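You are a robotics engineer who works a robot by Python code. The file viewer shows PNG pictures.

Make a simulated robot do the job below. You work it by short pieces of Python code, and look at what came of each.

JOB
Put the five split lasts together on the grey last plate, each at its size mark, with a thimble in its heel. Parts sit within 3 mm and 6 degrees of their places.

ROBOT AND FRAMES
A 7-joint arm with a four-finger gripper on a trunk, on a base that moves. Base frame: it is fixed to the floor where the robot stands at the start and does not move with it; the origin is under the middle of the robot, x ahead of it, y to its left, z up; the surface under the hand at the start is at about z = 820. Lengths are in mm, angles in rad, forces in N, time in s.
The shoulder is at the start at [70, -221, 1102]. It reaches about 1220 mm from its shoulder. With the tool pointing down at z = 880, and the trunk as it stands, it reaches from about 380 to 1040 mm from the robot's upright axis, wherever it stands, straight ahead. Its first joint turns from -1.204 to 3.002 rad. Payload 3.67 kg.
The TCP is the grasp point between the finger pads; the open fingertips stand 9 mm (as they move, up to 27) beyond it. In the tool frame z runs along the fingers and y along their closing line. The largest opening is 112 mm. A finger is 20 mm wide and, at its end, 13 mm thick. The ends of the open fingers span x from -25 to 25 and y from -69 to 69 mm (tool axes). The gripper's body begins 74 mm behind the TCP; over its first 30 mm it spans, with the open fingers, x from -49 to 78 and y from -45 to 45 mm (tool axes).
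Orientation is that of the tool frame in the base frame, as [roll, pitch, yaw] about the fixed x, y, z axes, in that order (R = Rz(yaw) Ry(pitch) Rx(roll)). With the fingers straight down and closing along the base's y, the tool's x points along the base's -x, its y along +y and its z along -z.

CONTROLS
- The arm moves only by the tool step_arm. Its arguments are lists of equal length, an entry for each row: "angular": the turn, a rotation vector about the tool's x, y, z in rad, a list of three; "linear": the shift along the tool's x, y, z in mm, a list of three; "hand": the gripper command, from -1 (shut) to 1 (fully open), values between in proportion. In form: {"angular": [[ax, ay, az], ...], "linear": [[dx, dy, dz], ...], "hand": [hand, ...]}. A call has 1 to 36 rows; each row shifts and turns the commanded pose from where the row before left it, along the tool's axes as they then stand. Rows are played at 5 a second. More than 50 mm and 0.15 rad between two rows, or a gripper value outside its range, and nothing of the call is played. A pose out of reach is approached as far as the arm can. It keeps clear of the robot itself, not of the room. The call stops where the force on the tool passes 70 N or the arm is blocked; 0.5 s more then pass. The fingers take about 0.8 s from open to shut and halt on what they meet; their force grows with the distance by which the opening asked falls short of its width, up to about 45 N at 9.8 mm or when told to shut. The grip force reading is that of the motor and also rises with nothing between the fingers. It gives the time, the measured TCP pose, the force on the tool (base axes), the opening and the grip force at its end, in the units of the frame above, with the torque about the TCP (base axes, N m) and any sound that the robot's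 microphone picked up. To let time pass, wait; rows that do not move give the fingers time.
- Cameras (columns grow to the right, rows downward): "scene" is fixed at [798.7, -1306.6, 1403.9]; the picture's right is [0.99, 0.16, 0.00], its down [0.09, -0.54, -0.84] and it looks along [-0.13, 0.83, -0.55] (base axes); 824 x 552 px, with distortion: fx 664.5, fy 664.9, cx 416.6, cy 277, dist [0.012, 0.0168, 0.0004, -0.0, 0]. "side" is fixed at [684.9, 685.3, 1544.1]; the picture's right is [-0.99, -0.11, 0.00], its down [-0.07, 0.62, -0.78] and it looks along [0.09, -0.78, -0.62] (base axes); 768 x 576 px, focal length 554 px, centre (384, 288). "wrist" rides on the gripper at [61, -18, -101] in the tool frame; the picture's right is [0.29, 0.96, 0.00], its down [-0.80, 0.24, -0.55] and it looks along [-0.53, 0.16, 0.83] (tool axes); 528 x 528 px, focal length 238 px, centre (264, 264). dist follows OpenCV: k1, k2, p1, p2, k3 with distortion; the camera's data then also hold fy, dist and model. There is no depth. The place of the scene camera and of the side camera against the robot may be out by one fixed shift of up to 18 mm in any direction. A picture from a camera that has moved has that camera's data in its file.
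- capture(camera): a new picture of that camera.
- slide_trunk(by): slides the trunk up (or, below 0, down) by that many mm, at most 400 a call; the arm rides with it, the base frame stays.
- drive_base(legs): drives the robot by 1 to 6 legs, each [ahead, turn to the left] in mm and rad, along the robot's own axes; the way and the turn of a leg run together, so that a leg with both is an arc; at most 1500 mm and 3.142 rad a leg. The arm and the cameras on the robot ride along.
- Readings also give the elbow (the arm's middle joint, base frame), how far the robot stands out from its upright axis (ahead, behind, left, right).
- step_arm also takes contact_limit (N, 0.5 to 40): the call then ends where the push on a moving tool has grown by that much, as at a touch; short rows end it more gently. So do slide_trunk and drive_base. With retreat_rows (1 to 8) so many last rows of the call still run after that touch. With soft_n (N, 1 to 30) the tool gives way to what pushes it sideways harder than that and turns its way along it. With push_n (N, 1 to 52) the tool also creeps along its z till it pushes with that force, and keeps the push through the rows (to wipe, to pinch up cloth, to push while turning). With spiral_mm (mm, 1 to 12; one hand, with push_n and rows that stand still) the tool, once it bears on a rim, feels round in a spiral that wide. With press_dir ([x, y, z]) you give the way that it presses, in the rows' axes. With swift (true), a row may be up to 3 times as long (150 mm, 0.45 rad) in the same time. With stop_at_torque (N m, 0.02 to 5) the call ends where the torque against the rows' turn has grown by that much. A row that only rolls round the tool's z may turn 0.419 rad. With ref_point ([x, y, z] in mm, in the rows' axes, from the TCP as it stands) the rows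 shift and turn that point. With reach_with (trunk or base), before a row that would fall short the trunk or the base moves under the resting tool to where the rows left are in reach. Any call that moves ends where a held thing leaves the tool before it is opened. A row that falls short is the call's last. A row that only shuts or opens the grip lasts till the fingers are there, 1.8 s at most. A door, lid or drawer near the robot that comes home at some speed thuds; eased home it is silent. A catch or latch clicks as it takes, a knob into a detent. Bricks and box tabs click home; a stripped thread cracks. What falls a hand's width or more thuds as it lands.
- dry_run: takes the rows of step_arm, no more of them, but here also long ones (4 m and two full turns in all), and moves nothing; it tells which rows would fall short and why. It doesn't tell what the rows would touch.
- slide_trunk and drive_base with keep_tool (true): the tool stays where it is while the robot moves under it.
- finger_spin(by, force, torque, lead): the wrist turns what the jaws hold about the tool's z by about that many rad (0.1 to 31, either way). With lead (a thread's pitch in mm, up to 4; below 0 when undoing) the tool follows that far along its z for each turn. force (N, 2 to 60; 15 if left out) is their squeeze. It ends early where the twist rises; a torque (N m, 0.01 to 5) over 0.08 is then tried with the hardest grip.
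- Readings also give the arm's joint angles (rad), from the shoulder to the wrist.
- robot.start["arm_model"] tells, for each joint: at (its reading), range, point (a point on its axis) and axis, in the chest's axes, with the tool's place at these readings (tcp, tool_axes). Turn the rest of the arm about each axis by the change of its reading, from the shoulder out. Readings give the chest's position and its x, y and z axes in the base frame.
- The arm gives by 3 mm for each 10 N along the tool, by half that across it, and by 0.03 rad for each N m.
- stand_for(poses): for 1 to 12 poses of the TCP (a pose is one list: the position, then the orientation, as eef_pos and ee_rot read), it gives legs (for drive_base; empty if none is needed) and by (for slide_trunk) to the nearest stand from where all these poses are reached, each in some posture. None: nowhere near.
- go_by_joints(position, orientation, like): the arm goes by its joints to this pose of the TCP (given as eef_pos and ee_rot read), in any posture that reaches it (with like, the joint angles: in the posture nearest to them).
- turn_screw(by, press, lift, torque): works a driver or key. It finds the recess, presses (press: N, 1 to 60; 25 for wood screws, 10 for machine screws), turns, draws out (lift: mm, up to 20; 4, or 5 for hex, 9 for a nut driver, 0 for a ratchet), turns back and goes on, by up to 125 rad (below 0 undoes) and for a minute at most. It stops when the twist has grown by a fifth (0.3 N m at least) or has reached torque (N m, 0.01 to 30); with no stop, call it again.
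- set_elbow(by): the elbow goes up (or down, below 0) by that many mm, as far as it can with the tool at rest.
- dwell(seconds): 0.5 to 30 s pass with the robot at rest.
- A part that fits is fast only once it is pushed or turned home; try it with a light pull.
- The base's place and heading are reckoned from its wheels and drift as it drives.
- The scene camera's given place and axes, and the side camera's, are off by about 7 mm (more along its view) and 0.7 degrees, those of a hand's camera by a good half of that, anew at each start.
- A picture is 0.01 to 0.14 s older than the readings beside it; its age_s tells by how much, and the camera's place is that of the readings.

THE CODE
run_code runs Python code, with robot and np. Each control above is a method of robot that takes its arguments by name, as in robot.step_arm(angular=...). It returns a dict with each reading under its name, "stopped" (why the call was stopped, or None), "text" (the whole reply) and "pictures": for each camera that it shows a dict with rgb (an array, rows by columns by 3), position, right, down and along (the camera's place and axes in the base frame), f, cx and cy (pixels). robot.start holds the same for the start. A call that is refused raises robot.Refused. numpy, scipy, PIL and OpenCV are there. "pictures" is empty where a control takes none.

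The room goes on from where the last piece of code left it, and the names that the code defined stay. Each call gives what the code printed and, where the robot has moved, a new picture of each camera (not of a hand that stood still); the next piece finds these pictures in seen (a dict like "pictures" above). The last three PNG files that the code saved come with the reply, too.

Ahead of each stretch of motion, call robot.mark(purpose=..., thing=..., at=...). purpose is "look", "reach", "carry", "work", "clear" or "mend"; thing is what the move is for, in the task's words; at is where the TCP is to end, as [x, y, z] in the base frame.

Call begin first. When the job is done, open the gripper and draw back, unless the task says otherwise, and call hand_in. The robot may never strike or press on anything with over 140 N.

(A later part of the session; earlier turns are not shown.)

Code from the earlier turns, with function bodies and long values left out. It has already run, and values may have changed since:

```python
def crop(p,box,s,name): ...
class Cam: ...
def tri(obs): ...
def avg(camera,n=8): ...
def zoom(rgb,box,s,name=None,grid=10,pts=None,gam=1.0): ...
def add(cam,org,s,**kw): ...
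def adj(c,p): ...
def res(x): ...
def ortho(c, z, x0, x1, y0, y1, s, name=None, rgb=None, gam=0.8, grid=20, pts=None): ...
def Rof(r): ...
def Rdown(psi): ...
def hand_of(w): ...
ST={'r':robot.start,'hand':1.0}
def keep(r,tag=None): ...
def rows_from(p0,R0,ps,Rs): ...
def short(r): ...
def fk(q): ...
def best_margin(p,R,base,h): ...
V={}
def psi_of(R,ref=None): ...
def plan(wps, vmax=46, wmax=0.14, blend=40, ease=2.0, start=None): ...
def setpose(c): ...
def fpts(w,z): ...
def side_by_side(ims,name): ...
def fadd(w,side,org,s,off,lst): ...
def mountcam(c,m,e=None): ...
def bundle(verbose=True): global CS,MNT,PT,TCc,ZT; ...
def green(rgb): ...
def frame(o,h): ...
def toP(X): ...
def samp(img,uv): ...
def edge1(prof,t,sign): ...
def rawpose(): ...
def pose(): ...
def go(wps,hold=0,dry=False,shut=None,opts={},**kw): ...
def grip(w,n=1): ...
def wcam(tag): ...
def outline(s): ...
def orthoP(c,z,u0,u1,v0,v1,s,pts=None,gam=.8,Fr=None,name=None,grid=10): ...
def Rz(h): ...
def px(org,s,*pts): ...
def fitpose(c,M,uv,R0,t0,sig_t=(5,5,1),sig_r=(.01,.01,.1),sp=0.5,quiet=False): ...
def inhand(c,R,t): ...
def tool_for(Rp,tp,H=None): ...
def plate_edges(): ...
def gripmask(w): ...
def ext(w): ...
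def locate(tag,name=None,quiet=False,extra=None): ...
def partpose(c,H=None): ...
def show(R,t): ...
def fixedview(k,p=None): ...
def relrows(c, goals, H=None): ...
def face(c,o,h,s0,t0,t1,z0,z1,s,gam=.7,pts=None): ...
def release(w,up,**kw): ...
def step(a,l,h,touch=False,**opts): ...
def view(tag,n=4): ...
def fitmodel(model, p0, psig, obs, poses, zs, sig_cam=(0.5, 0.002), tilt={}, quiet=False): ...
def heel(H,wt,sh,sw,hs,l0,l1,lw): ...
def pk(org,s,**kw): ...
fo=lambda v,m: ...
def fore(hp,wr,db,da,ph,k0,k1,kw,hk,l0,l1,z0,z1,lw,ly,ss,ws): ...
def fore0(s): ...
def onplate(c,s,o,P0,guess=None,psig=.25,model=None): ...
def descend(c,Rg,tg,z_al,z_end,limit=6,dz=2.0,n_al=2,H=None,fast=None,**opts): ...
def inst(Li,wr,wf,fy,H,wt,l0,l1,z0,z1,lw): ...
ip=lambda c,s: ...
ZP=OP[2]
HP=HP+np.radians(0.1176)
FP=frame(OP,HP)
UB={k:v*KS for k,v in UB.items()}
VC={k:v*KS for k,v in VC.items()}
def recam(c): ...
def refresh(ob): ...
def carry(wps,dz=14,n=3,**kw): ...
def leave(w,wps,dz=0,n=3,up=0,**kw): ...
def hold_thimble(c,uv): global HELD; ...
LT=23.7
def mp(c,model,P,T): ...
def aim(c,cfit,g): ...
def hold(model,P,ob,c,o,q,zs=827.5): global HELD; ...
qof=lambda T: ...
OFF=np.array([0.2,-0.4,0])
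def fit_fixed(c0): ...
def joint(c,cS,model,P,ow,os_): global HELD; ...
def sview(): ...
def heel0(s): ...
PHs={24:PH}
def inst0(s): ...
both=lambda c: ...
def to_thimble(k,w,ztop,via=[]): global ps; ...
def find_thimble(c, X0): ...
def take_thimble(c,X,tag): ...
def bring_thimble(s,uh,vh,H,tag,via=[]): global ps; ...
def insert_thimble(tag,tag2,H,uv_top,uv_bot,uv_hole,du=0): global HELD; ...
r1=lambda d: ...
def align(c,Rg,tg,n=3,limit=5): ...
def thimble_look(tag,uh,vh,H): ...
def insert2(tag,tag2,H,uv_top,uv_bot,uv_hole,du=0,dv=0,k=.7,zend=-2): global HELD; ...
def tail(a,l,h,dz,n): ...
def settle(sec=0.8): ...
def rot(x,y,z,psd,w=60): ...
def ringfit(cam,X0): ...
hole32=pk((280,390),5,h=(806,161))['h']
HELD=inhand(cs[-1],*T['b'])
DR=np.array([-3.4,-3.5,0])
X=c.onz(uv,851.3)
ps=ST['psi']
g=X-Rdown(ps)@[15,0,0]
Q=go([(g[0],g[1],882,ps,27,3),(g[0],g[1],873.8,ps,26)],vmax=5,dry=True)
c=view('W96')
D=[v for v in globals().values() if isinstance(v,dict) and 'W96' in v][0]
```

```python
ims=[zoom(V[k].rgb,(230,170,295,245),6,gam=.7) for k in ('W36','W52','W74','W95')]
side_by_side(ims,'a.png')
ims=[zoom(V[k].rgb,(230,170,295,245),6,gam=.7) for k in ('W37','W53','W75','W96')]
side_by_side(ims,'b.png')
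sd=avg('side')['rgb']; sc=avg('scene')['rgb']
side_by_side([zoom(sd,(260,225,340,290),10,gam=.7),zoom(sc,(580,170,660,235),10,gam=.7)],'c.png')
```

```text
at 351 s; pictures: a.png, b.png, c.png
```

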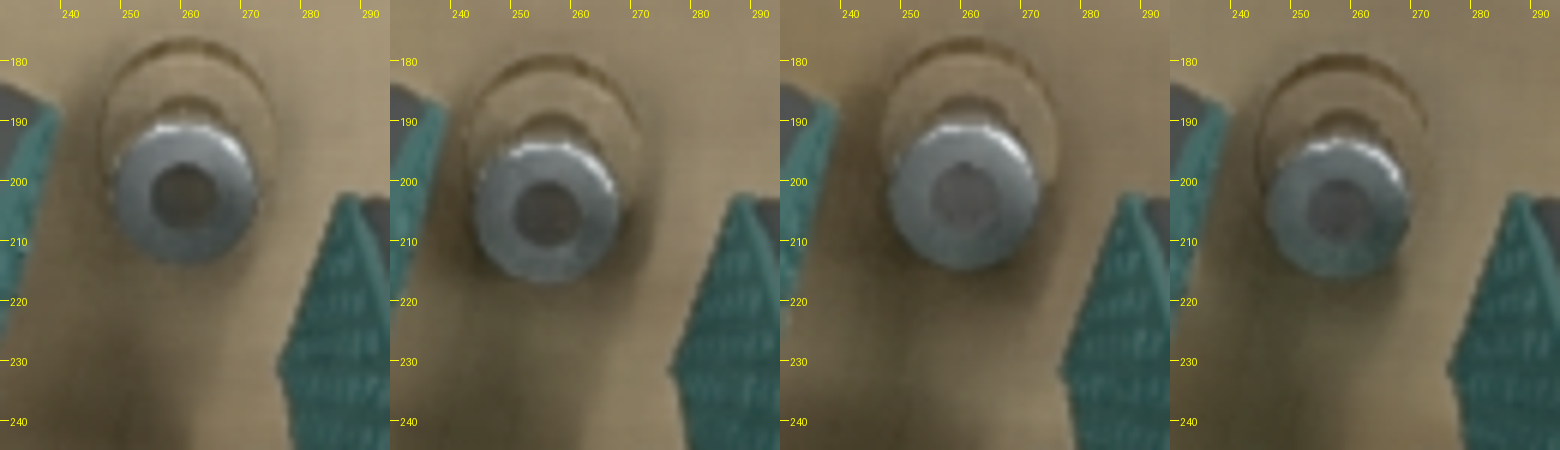

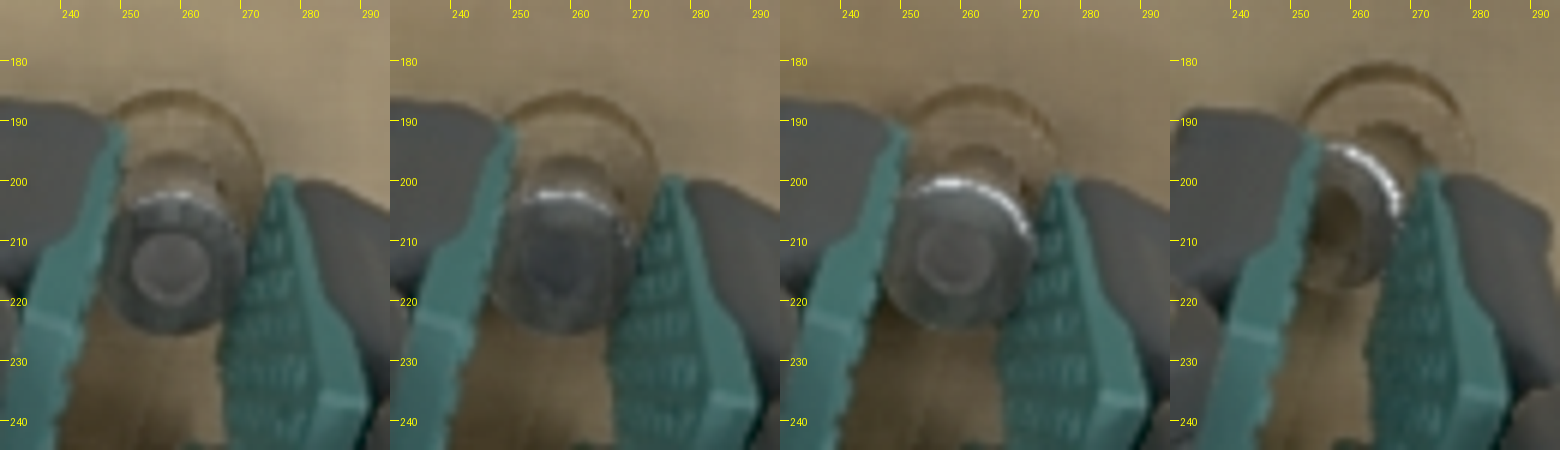

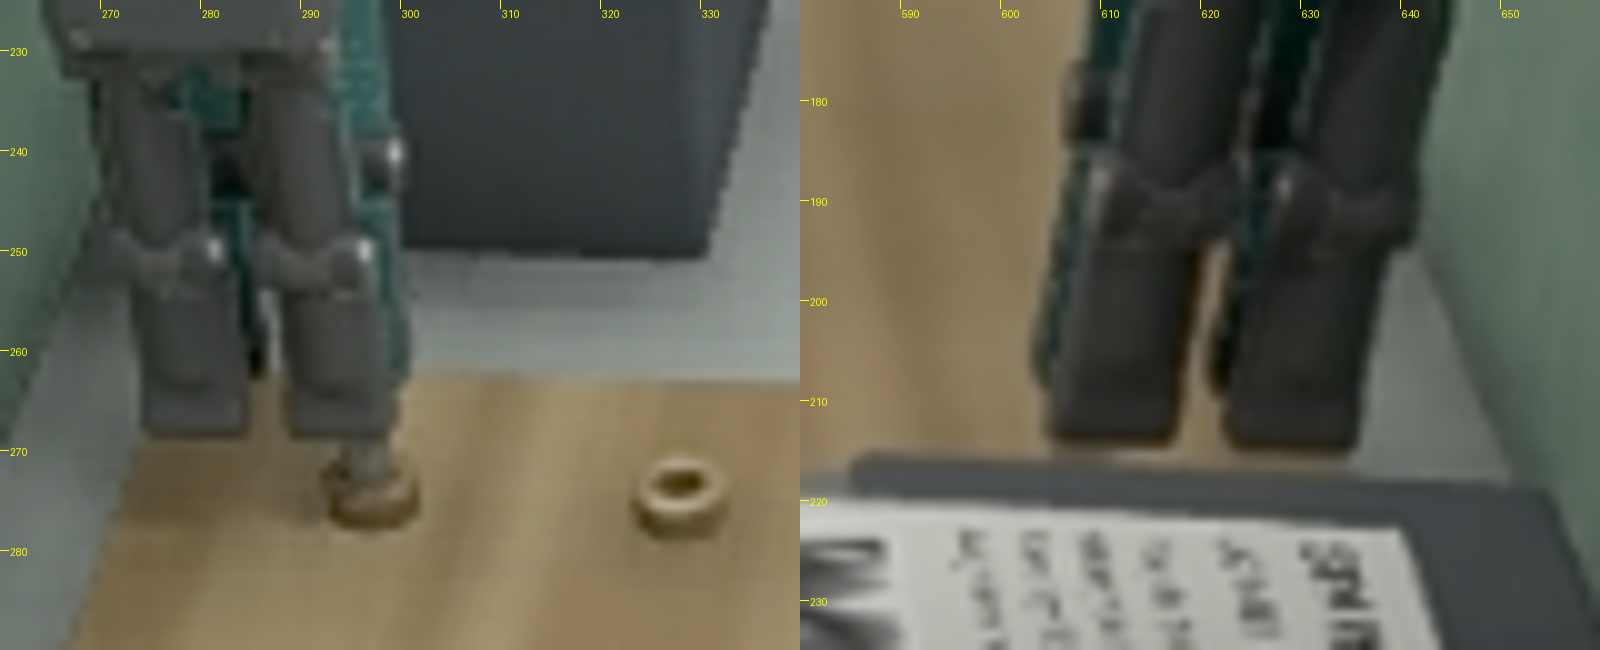

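```python
c=wcam('W95'); X=c.onz(np.array([258.1,205.2]),851.3); print('thimble',X,'in tool',c.tR.T@(X-c.tp))
g=X-Rdown(ps)@[15,0,0]
robot.mark(purpose='mend',thing='thimble',at=[g[0],g[1],882])
p0,R0=pose(); d1=np.array([991.3,-239.5,879.5])-p0; d2=np.array([g[0],g[1],882.5])-p0-d1
r=step([[0,0,0]]*4,[list(R0.T@d1),list(R0.T@d2),[0,0,0],[0,0,0]],[ST['hand'],ST['hand'],hand_of(27),hand_of(27)])
view('W97'); c=wcam('W97'); zoom(c.rgb,(220,170,300,250),10,'a.png',gam=.7,pts=c.proj(X))
```

```text
thimble [ 974.18 -237.93  851.3 ] in tool [14.81 -0.6  36.05]
4 rows; meas-cmd [0.9  0.91 1.79] [-0.15  2.22 -1.65] cmd [ 989.52 -236.72  883.22] psi 183.20
t 352.4 pos [989.7, -236.0, 884.1] psi -176.87 z [-2. -1.] F [-0.2, 0.4, -0.4] M [-0.01, 0.01, -0.03] w 27.3 gf 0.0 stop None
    mean force: [-0.07, -0.25, 0.32] | joint angles: [2.11, 0.18, 0.503, 1.29, -0.627, -1.002, 0.291] | joints allow a turn about the tool's z of: [3.316, -3.491]
at 352 s; pictures: scene, wrist, side, a.png
```

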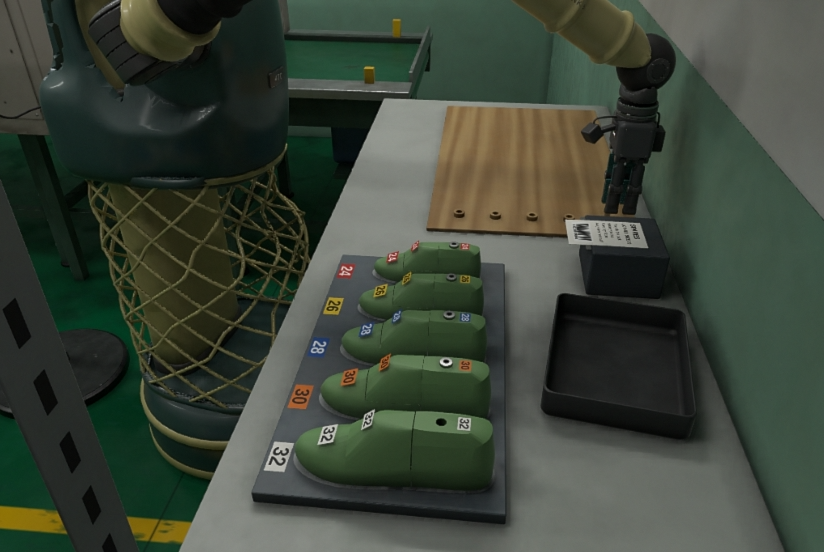

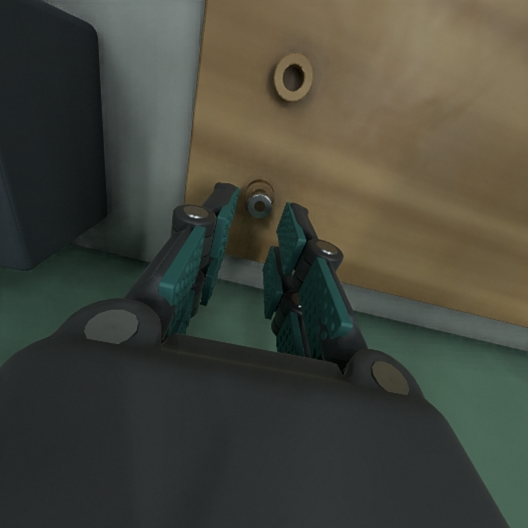

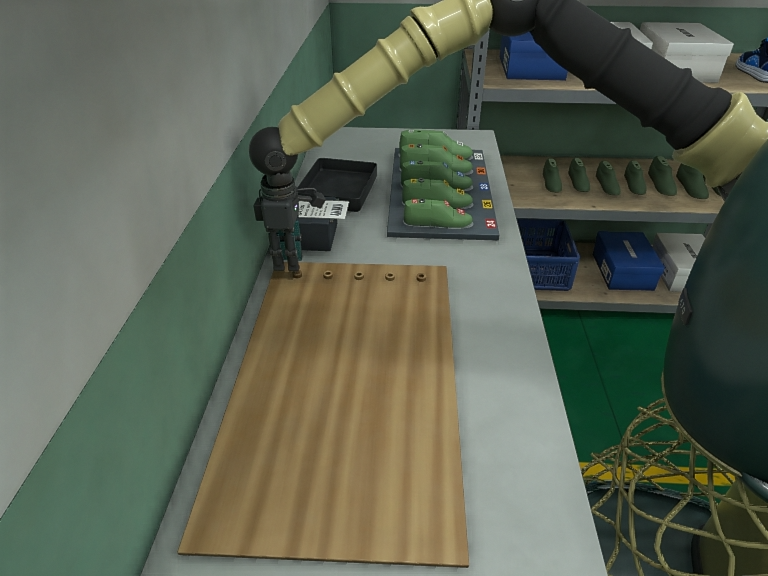

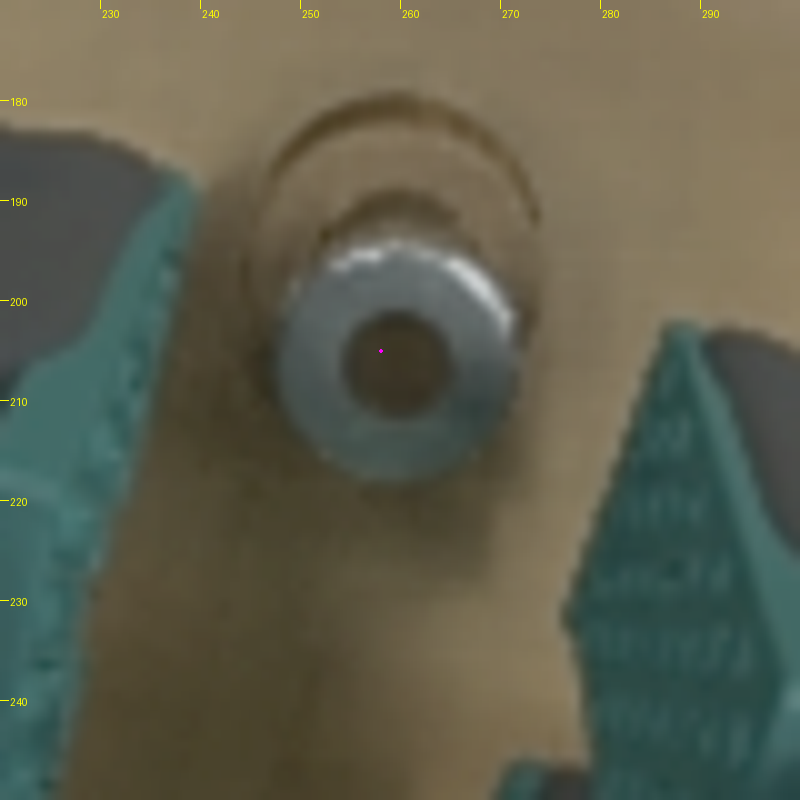

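```python
X=c.onz(np.array([259.7,206.3]),851.3); print('thimble',X,'in tool',c.tR.T@(X-c.tp), 'tp',c.tp)
g=X-Rdown(ps)@[15,0,0]; print(g)
robot.mark(purpose='reach',thing='thimble',at=[g[0],g[1],873.2])
r=go([(g[0]-.2,g[1]-.2,873.0,ps,27)],vmax=5,hold=1,shut=9)
view('W98'); c=wcam('W98'); zoom(c.rgb,(220,170,300,250),10,'a.png',gam=.7,pts=c.proj(X))
```

```text
thimble [ 974.54 -236.75  851.3 ] in tool [15.48  0.28 33.01] tp [ 990.06 -236.17  884.29]
[ 989.52 -235.9   851.3 ]
7 rows; meas-cmd [ 0.1  -0.16 -0.25] [ 0.29  2.17 -1.45] cmd [ 989.36 -236.17  872.9 ] psi 183.21
t 354.2 pos [989.5, -236.0, 873.0] psi -176.87 z [-2. -1.] F [0.4, -1.2, -0.1] M [-0.03, -0.02, 0.03] w 15.3 gf 24.7 stop None
    mean force: [-0.21, -0.15, 0.21] | joint angles: [2.101, 0.178, 0.497, 1.293, -0.627, -0.988, 0.293] | joints allow a turn about the tool's z of: [3.316, -3.491]
at 354 s; pictures: scene, wrist, side, a.png
```

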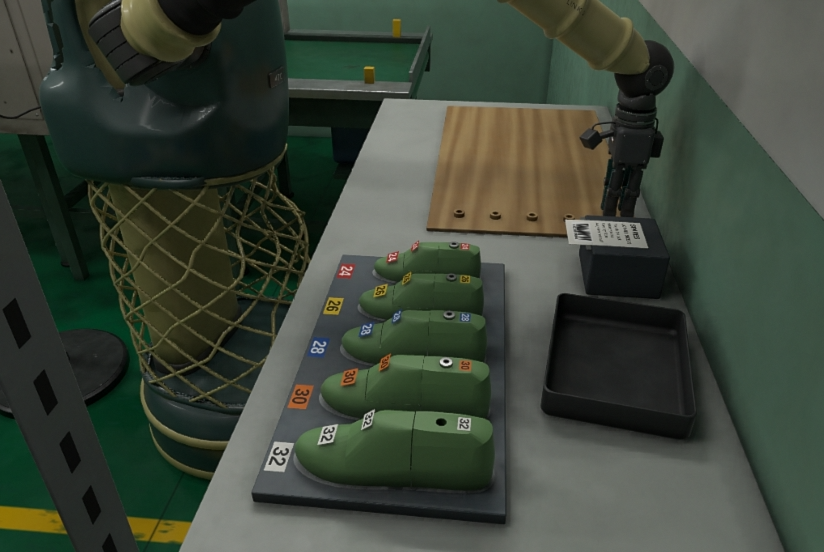

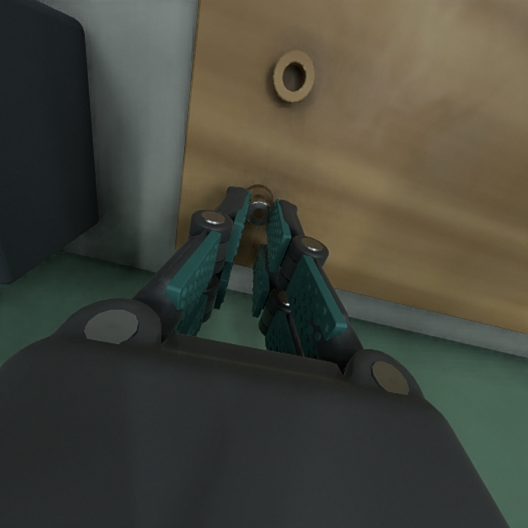

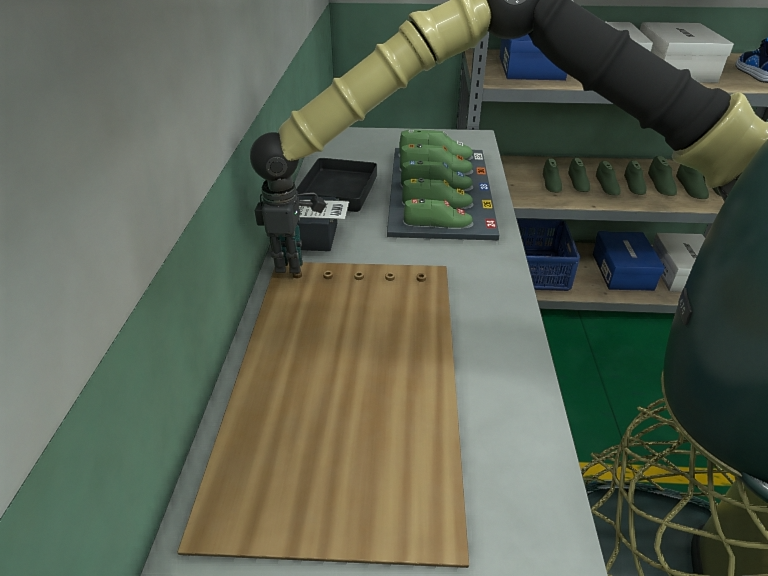

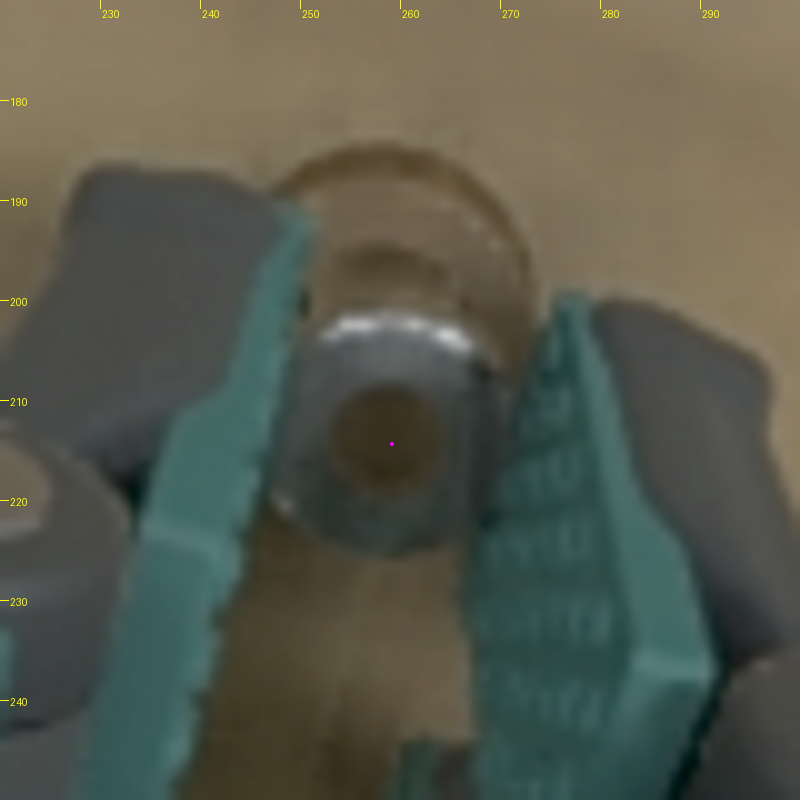

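```python
hold_thimble(c,np.array([258.7,213.6])); ZT=HELD[1][2]
cS=sview(); H=71.2
zz=cS.rgb.astype(float).mean(-1)[414:430,433:450]; m=np.clip(np.percentile(zz,70)*.8-zz,0,None); yy,xx=np.mgrid[414:430,433:450]
print('hole px',hole32,(m*xx).sum()/m.sum()+.5,(m*yy).sum()/m.sum()+.5)
uh,vh=60.3,-186.9
top=FP(uh,vh,H+8.5+LT)+DR; tp_,Rt=tool_for(Rz(HP-.008),top); psn=psi_of(Rt,ST['psi']); print(tp_,np.degrees(psn))
robot.mark(purpose='carry',thing='thimble',at=[tp_[0],tp_[1],tp_[2]-27])
p0,_=pose(); w=ST['w'] if 'w' in ST else None
```

```text
thimble top in tool [15.24 -0.06 21.47]
hole px [441.2 422.2] 441.09462224830344 422.2113709204171
[ 770.92 -840.2   960.04] 182.7592337638953
at 354 s; pictures: none, as the robot has not moved
```

```python
wc=9
r=carry([(p0[0],p0[1],982,ST['psi'],wc,28),(tp_[0]+8,tp_[1]+22,980,psn,wc,25),(tp_[0],tp_[1],tp_[2],psn,wc)],dz=8,n=2)
view('W99'); c=wcam('W99'); R,t=partpose(c); show(R,t-DR); cS=sview()
Xs=np.array([t,t-[0,0,LT],FP(uh,vh,H)+DR]); q=cS.proj(Xs[2]-DR).astype(int)
side_by_side([zoom(c.rgb,(230,165,295,235),12,gam=.7,pts=c.proj(Xs)),zoom(cS.rgb,(q[0]-20,q[1]-28,q[0]+20,q[1]+12),20,gam=.7,pts=cS.proj(Xs-DR))],'a.png'); print('scene: bottom, hole',cS.proj(Xs[1:]-DR),'wrist',c.proj(Xs))
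```

```text
23 rows; meas-cmd [ 1.32  0.98 -0.15] [-3.42 -3.44 -2.49] cmd [ 771.44 -839.81  959.98] psi 182.70
t 359.8 pos [773.3, -839.1, 959.6] psi -177.33 z [ 3. -3.] F [-0.5, -0.8, 0.1] M [-0.01, 0.03, 0.03] w 15.3 gf 24.6 stop None
    mean force: [0.09, -0.05, -0.21] | joint angles: [2.344, 0.883, 0.239, 1.122, -0.824, -1.243, -0.414] | joints allow a turn about the tool's z of: [4.189, -2.618]
part at plate uv [  61.72 -186.03] z 103.21 rot deg [-0.14 -0.13 -0.56]
scene: bottom, hole [[443.06 415.9 ]
 [441.38 422.43]] wrist [[258.7  213.6 ]
 [259.47 199.95]
 [259.   193.59]]
at 360 s; pictures: scene, wrist, side, a.png
```

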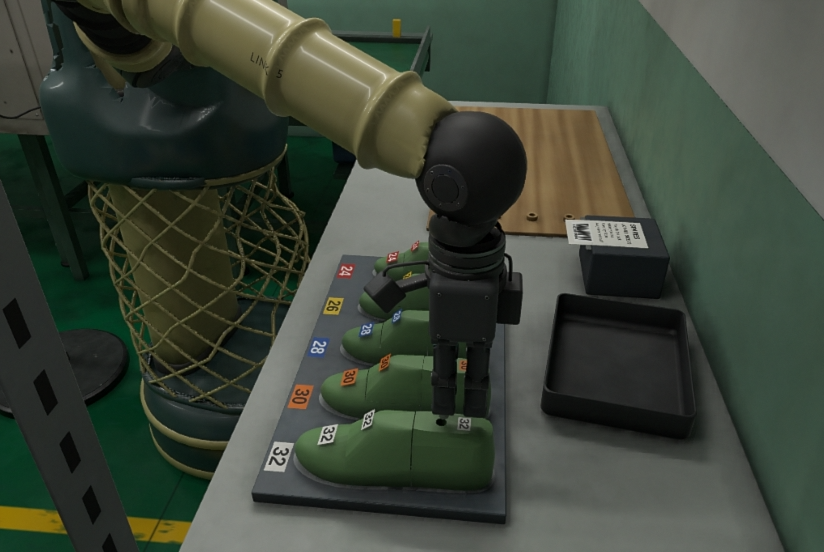

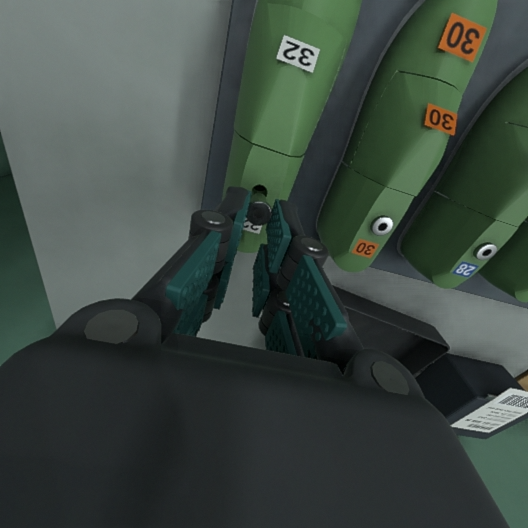

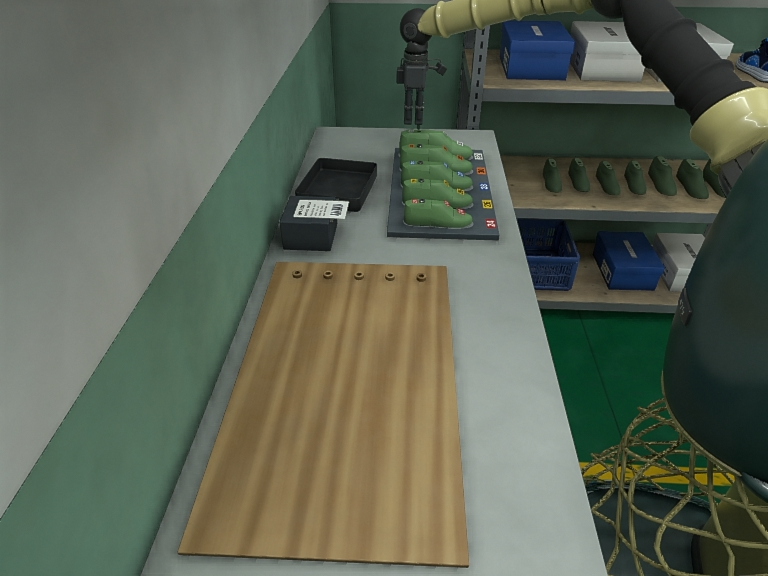

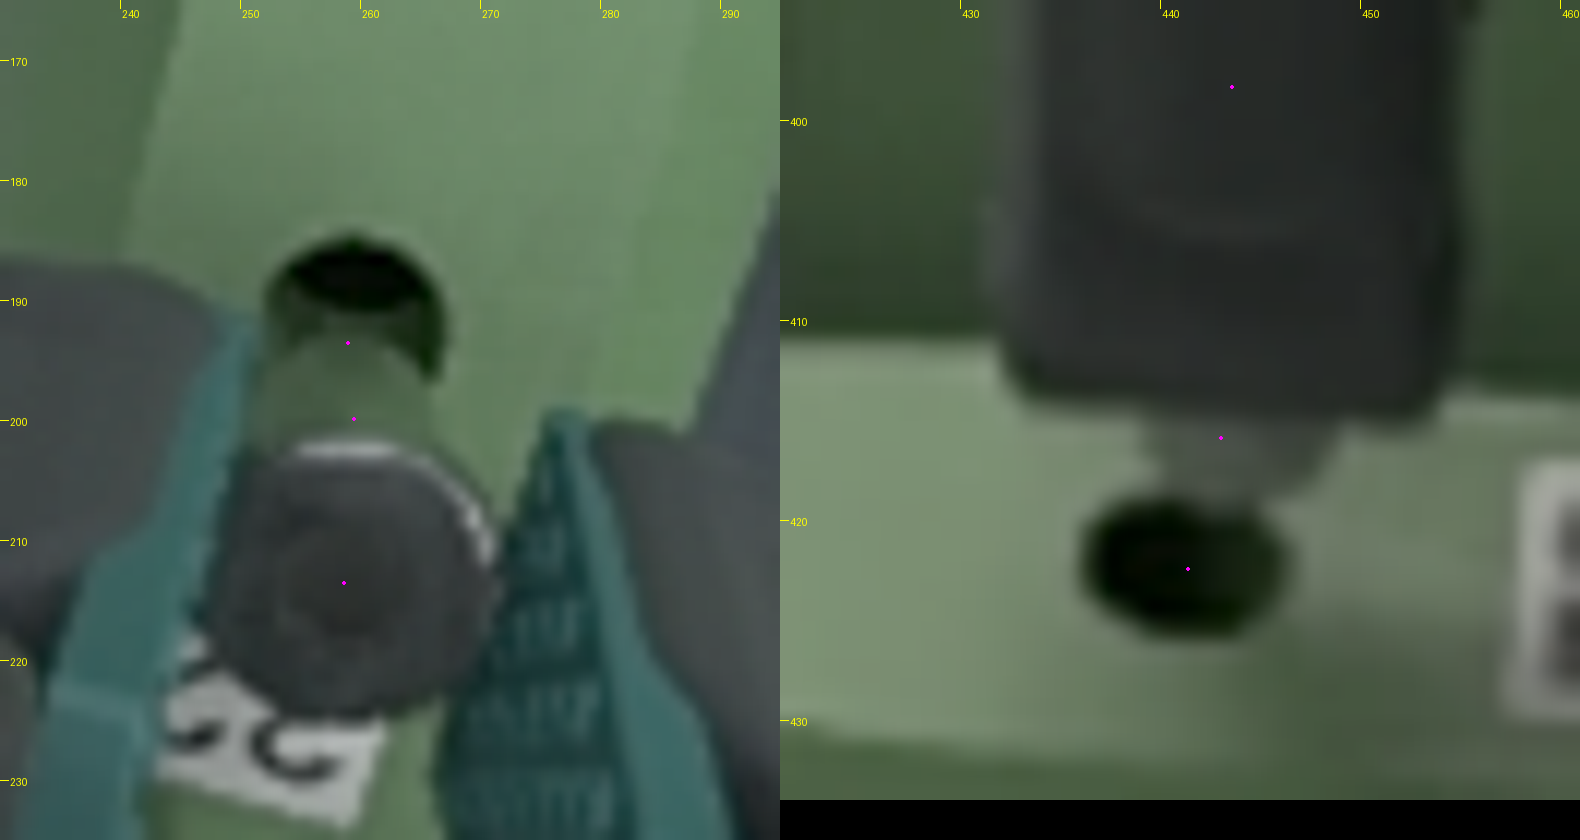

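```python
print(rawpose()[0], ST['r']['pm'])
view('W99b'); c=wcam('W99b'); cS=sview()
top=c.tp+c.tR@TCc.onz(np.array([258.7,213.6]),ZT); bot=c.onz(np.array([258.9,200.1]),top[2]-LT); hole=c.onz(np.array([259.5,192.6]),ZP+H)
print(toP(top),toP(bot),toP(hole),(bot-hole)[2])
th=np.linspace(0,2*np.pi,24,endpoint=False); E=np.stack([np.cos(th),np.sin(th),0*th],1)
side_by_side([zoom(c.rgb,(240,175,280,230),16,gam=.55),zoom(c.rgb,(240,175,280,230),16,gam=.55,pts=c.proj(np.r_[bot+4.7*E,hole+5.4*E,top+7.5*E])),zoom(cS.rgb,(q[0]-12,q[1]-18,q[0]+14,q[1]+10),22,gam=.7)],'a.png')
```

```text
[ 771.17 -839.35  960.17] [ 772.23 -839.22  959.88]
[  58.13 -189.33] [  58.33 -189.66] [  55.97 -190.06] 8.310700957980998
at 360 s; pictures: a.png
```

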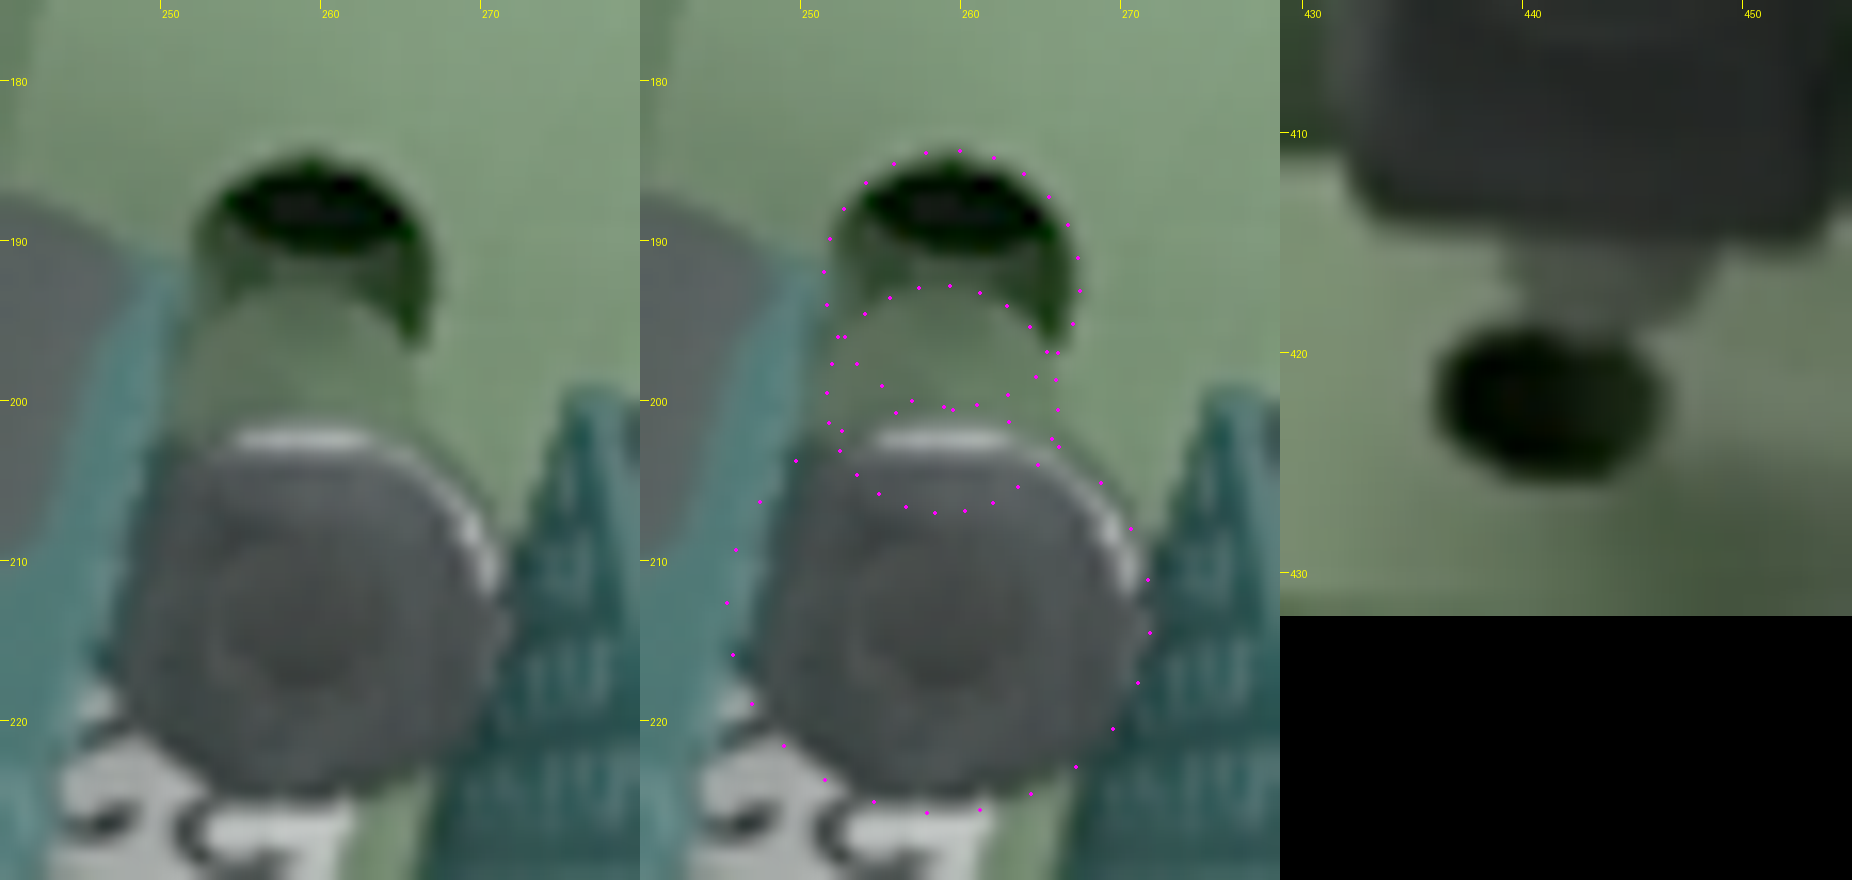

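```python
robot.mark(purpose='carry',thing='thimble',at=[769.5,-839.8,933])
r=insert2('W99b','W100',H,np.array([258.7,213.4]),np.array([258.9,200.1]),np.array([259.4,192.5]),du=0,dv=0,zend=-3)
```

```text
top [  58.02 -189.36] bottom [  58.33 -189.66] hole [  55.92 -190.14] gap 8.3
correction [-2.37 -0.62 -4.81] [0.47 0.56 0.56]
15 rows; meas-cmd [-0.03  0.46  2.95] [-0.72 -2.47 -1.28] cmd [ 769.44 -840.16  933.51] psi 183.21
t 363.4 pos [769.6, -840.4, 933.5] psi -176.87 z [-4.  5.] F [0.9, -0.9, -0.7] M [0.01, -0.01, 0.01] w 15.3 gf 24.7 stop stopped in row 15: the force on the tool changed by as much as was asked; the commanded pose now lies on the row's line, as far along as the tool got
    joint angles: [2.311, 0.888, 0.237, 1.121, -0.813, -1.22, -0.429] | joints allow a turn about the tool's z of: [4.189, -2.618] | stopped in row 15: the force on the tool changed by as much as was asked; the commanded pose now lies on the row's line, as far along as the tool got
height over seat by readings -0.1
at 364 s; pictures: scene, wrist, side, a.png
```

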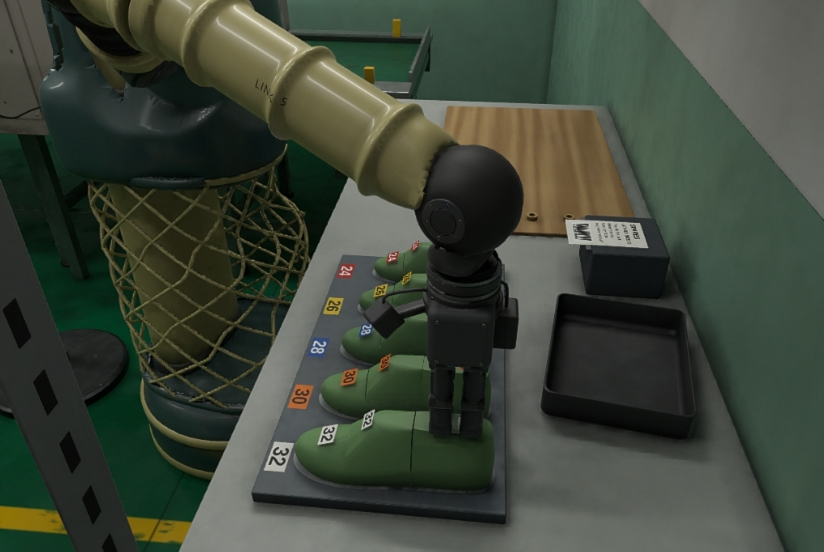

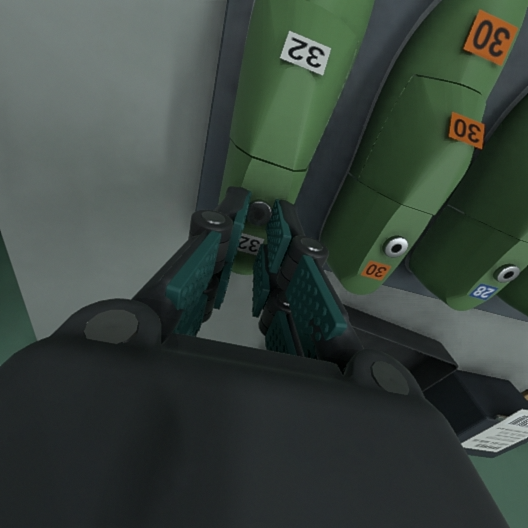

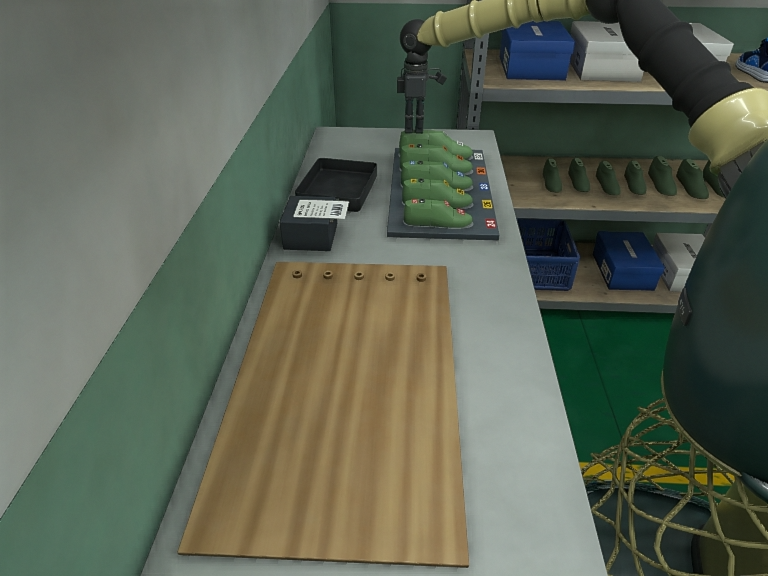

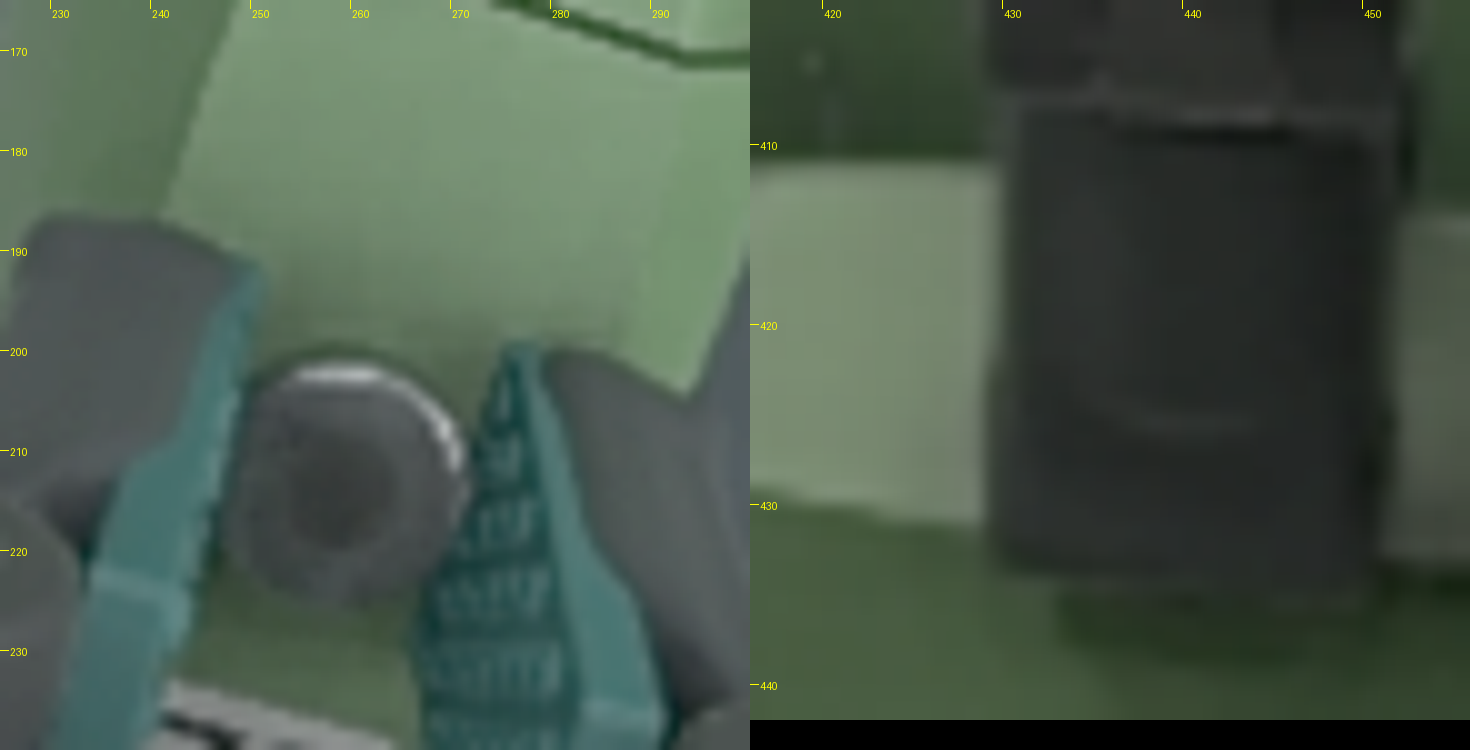

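```python
p0,_=pose(); end=(735,-680,1075)
robot.mark(purpose='clear',thing='thimble',at=list(end))
r=leave(28,[(p0[0],p0[1],985,ST['psi'],34,30),(*end,ST['psi'],112)],up=.6)
view('W101'); cS=sview(); zoom(cS.rgb,(250,225,520,525),4,'a.png',gam=.7)
```

```text
10 rows; meas-cmd [-2.27  0.06  0.32] [ 3.15 -0.88 -1.84] cmd [ 734.09 -679.98 1075.13] psi 183.17
t 366.8 pos [732.7, -679.8, 1075.5] psi -176.99 z [1. 3.] F [-0.5, 0.6, -0.6] M [-0.03, 0.02, 0.01] w 111.8 gf 0.1 stop None
    joint angles: [2.709, 0.817, 0.145, 1.525, -0.84, -1.274, -0.143] | joints allow a turn about the tool's z of: [4.363, -2.967]
at 367 s; pictures: scene, wrist, side, a.png
```

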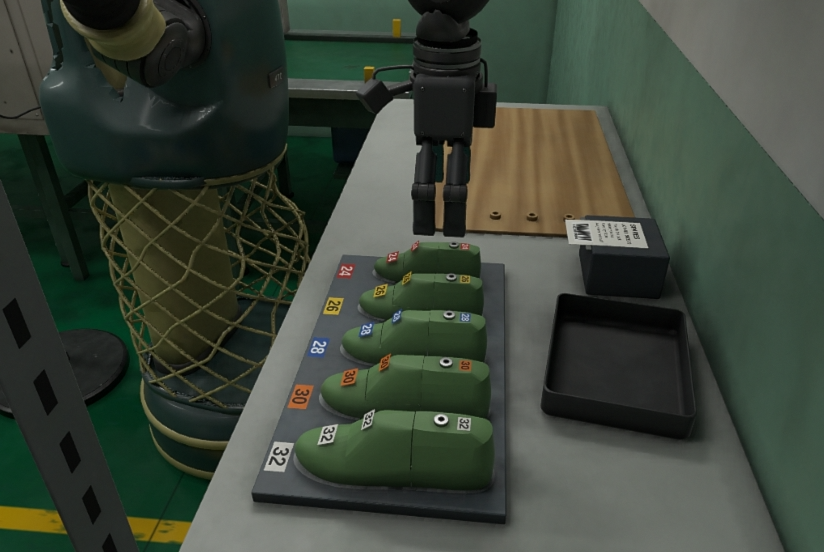

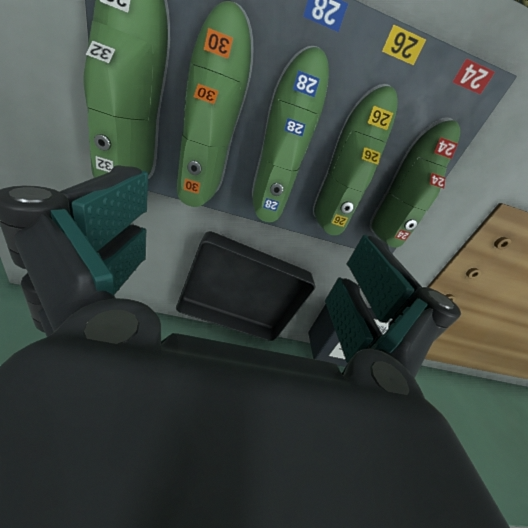

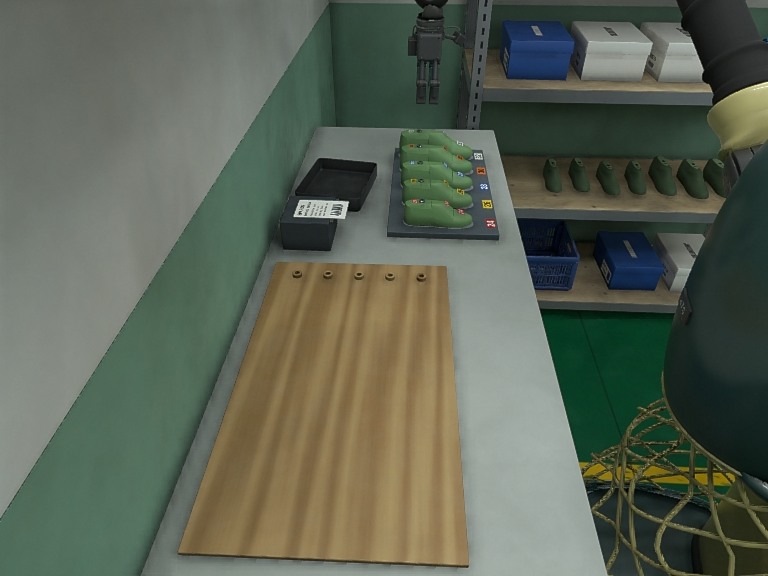

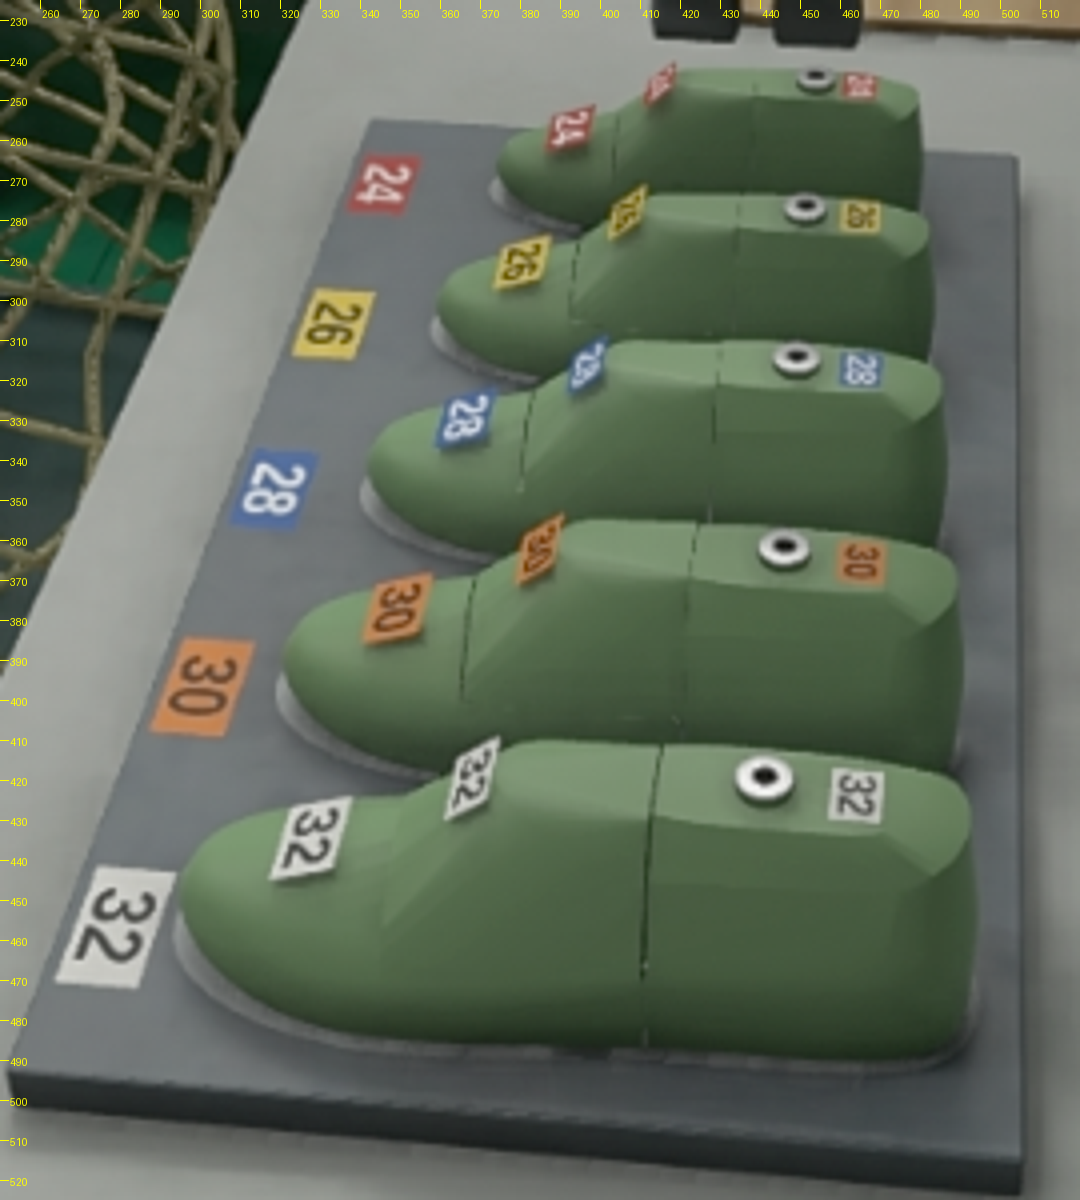

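```python
org=np.array([250,225]); px={24:(816,76),26:(805,206),28:(797,356),30:(785,546),32:(764,776)}
for s in px:
    Hh=PHs[s]['H']; u,v=toP(cS.onz(org+np.array(px[s])/4,ZP+Hh+3.7)); print(s,'thimble u %.1f (from rear pin %.1f)  v off the mark axis %.1f'%(u,u-UB[s],v-VC[s]))
ims=[]
for s in px:
    p=(org+np.array(px[s])/4).astype(int); ims.append(zoom(cS.rgb,(p[0]-12,p[1]-10,p[0]+12,p[1]+12),14,gam=.7,grid=0))
side_by_side(ims,'a.png')
c=wcam('W101'); zoom(c.rgb,(70,0,528,270),4,'b.png',gam=.7,grid=0)
sd=avg('side')['rgb']; zoom(sd,(375,120,510,245),8,'c.png',gam=.7,grid=0)
```

```text
24 thimble u 51.6 (from rear pin 35.2)  v off the mark axis -1.2
26 thimble u 53.2 (from rear pin 35.6)  v off the mark axis -0.6
28 thimble u 56.2 (from rear pin 37.4)  v off the mark axis 1.5
30 thimble u 58.8 (from rear pin 38.8)  v off the mark axis 0.8
32 thimble u 59.8 (from rear pin 38.7)  v off the mark axis 0.4
at 367 s; pictures: a.png, b.png, c.png
```

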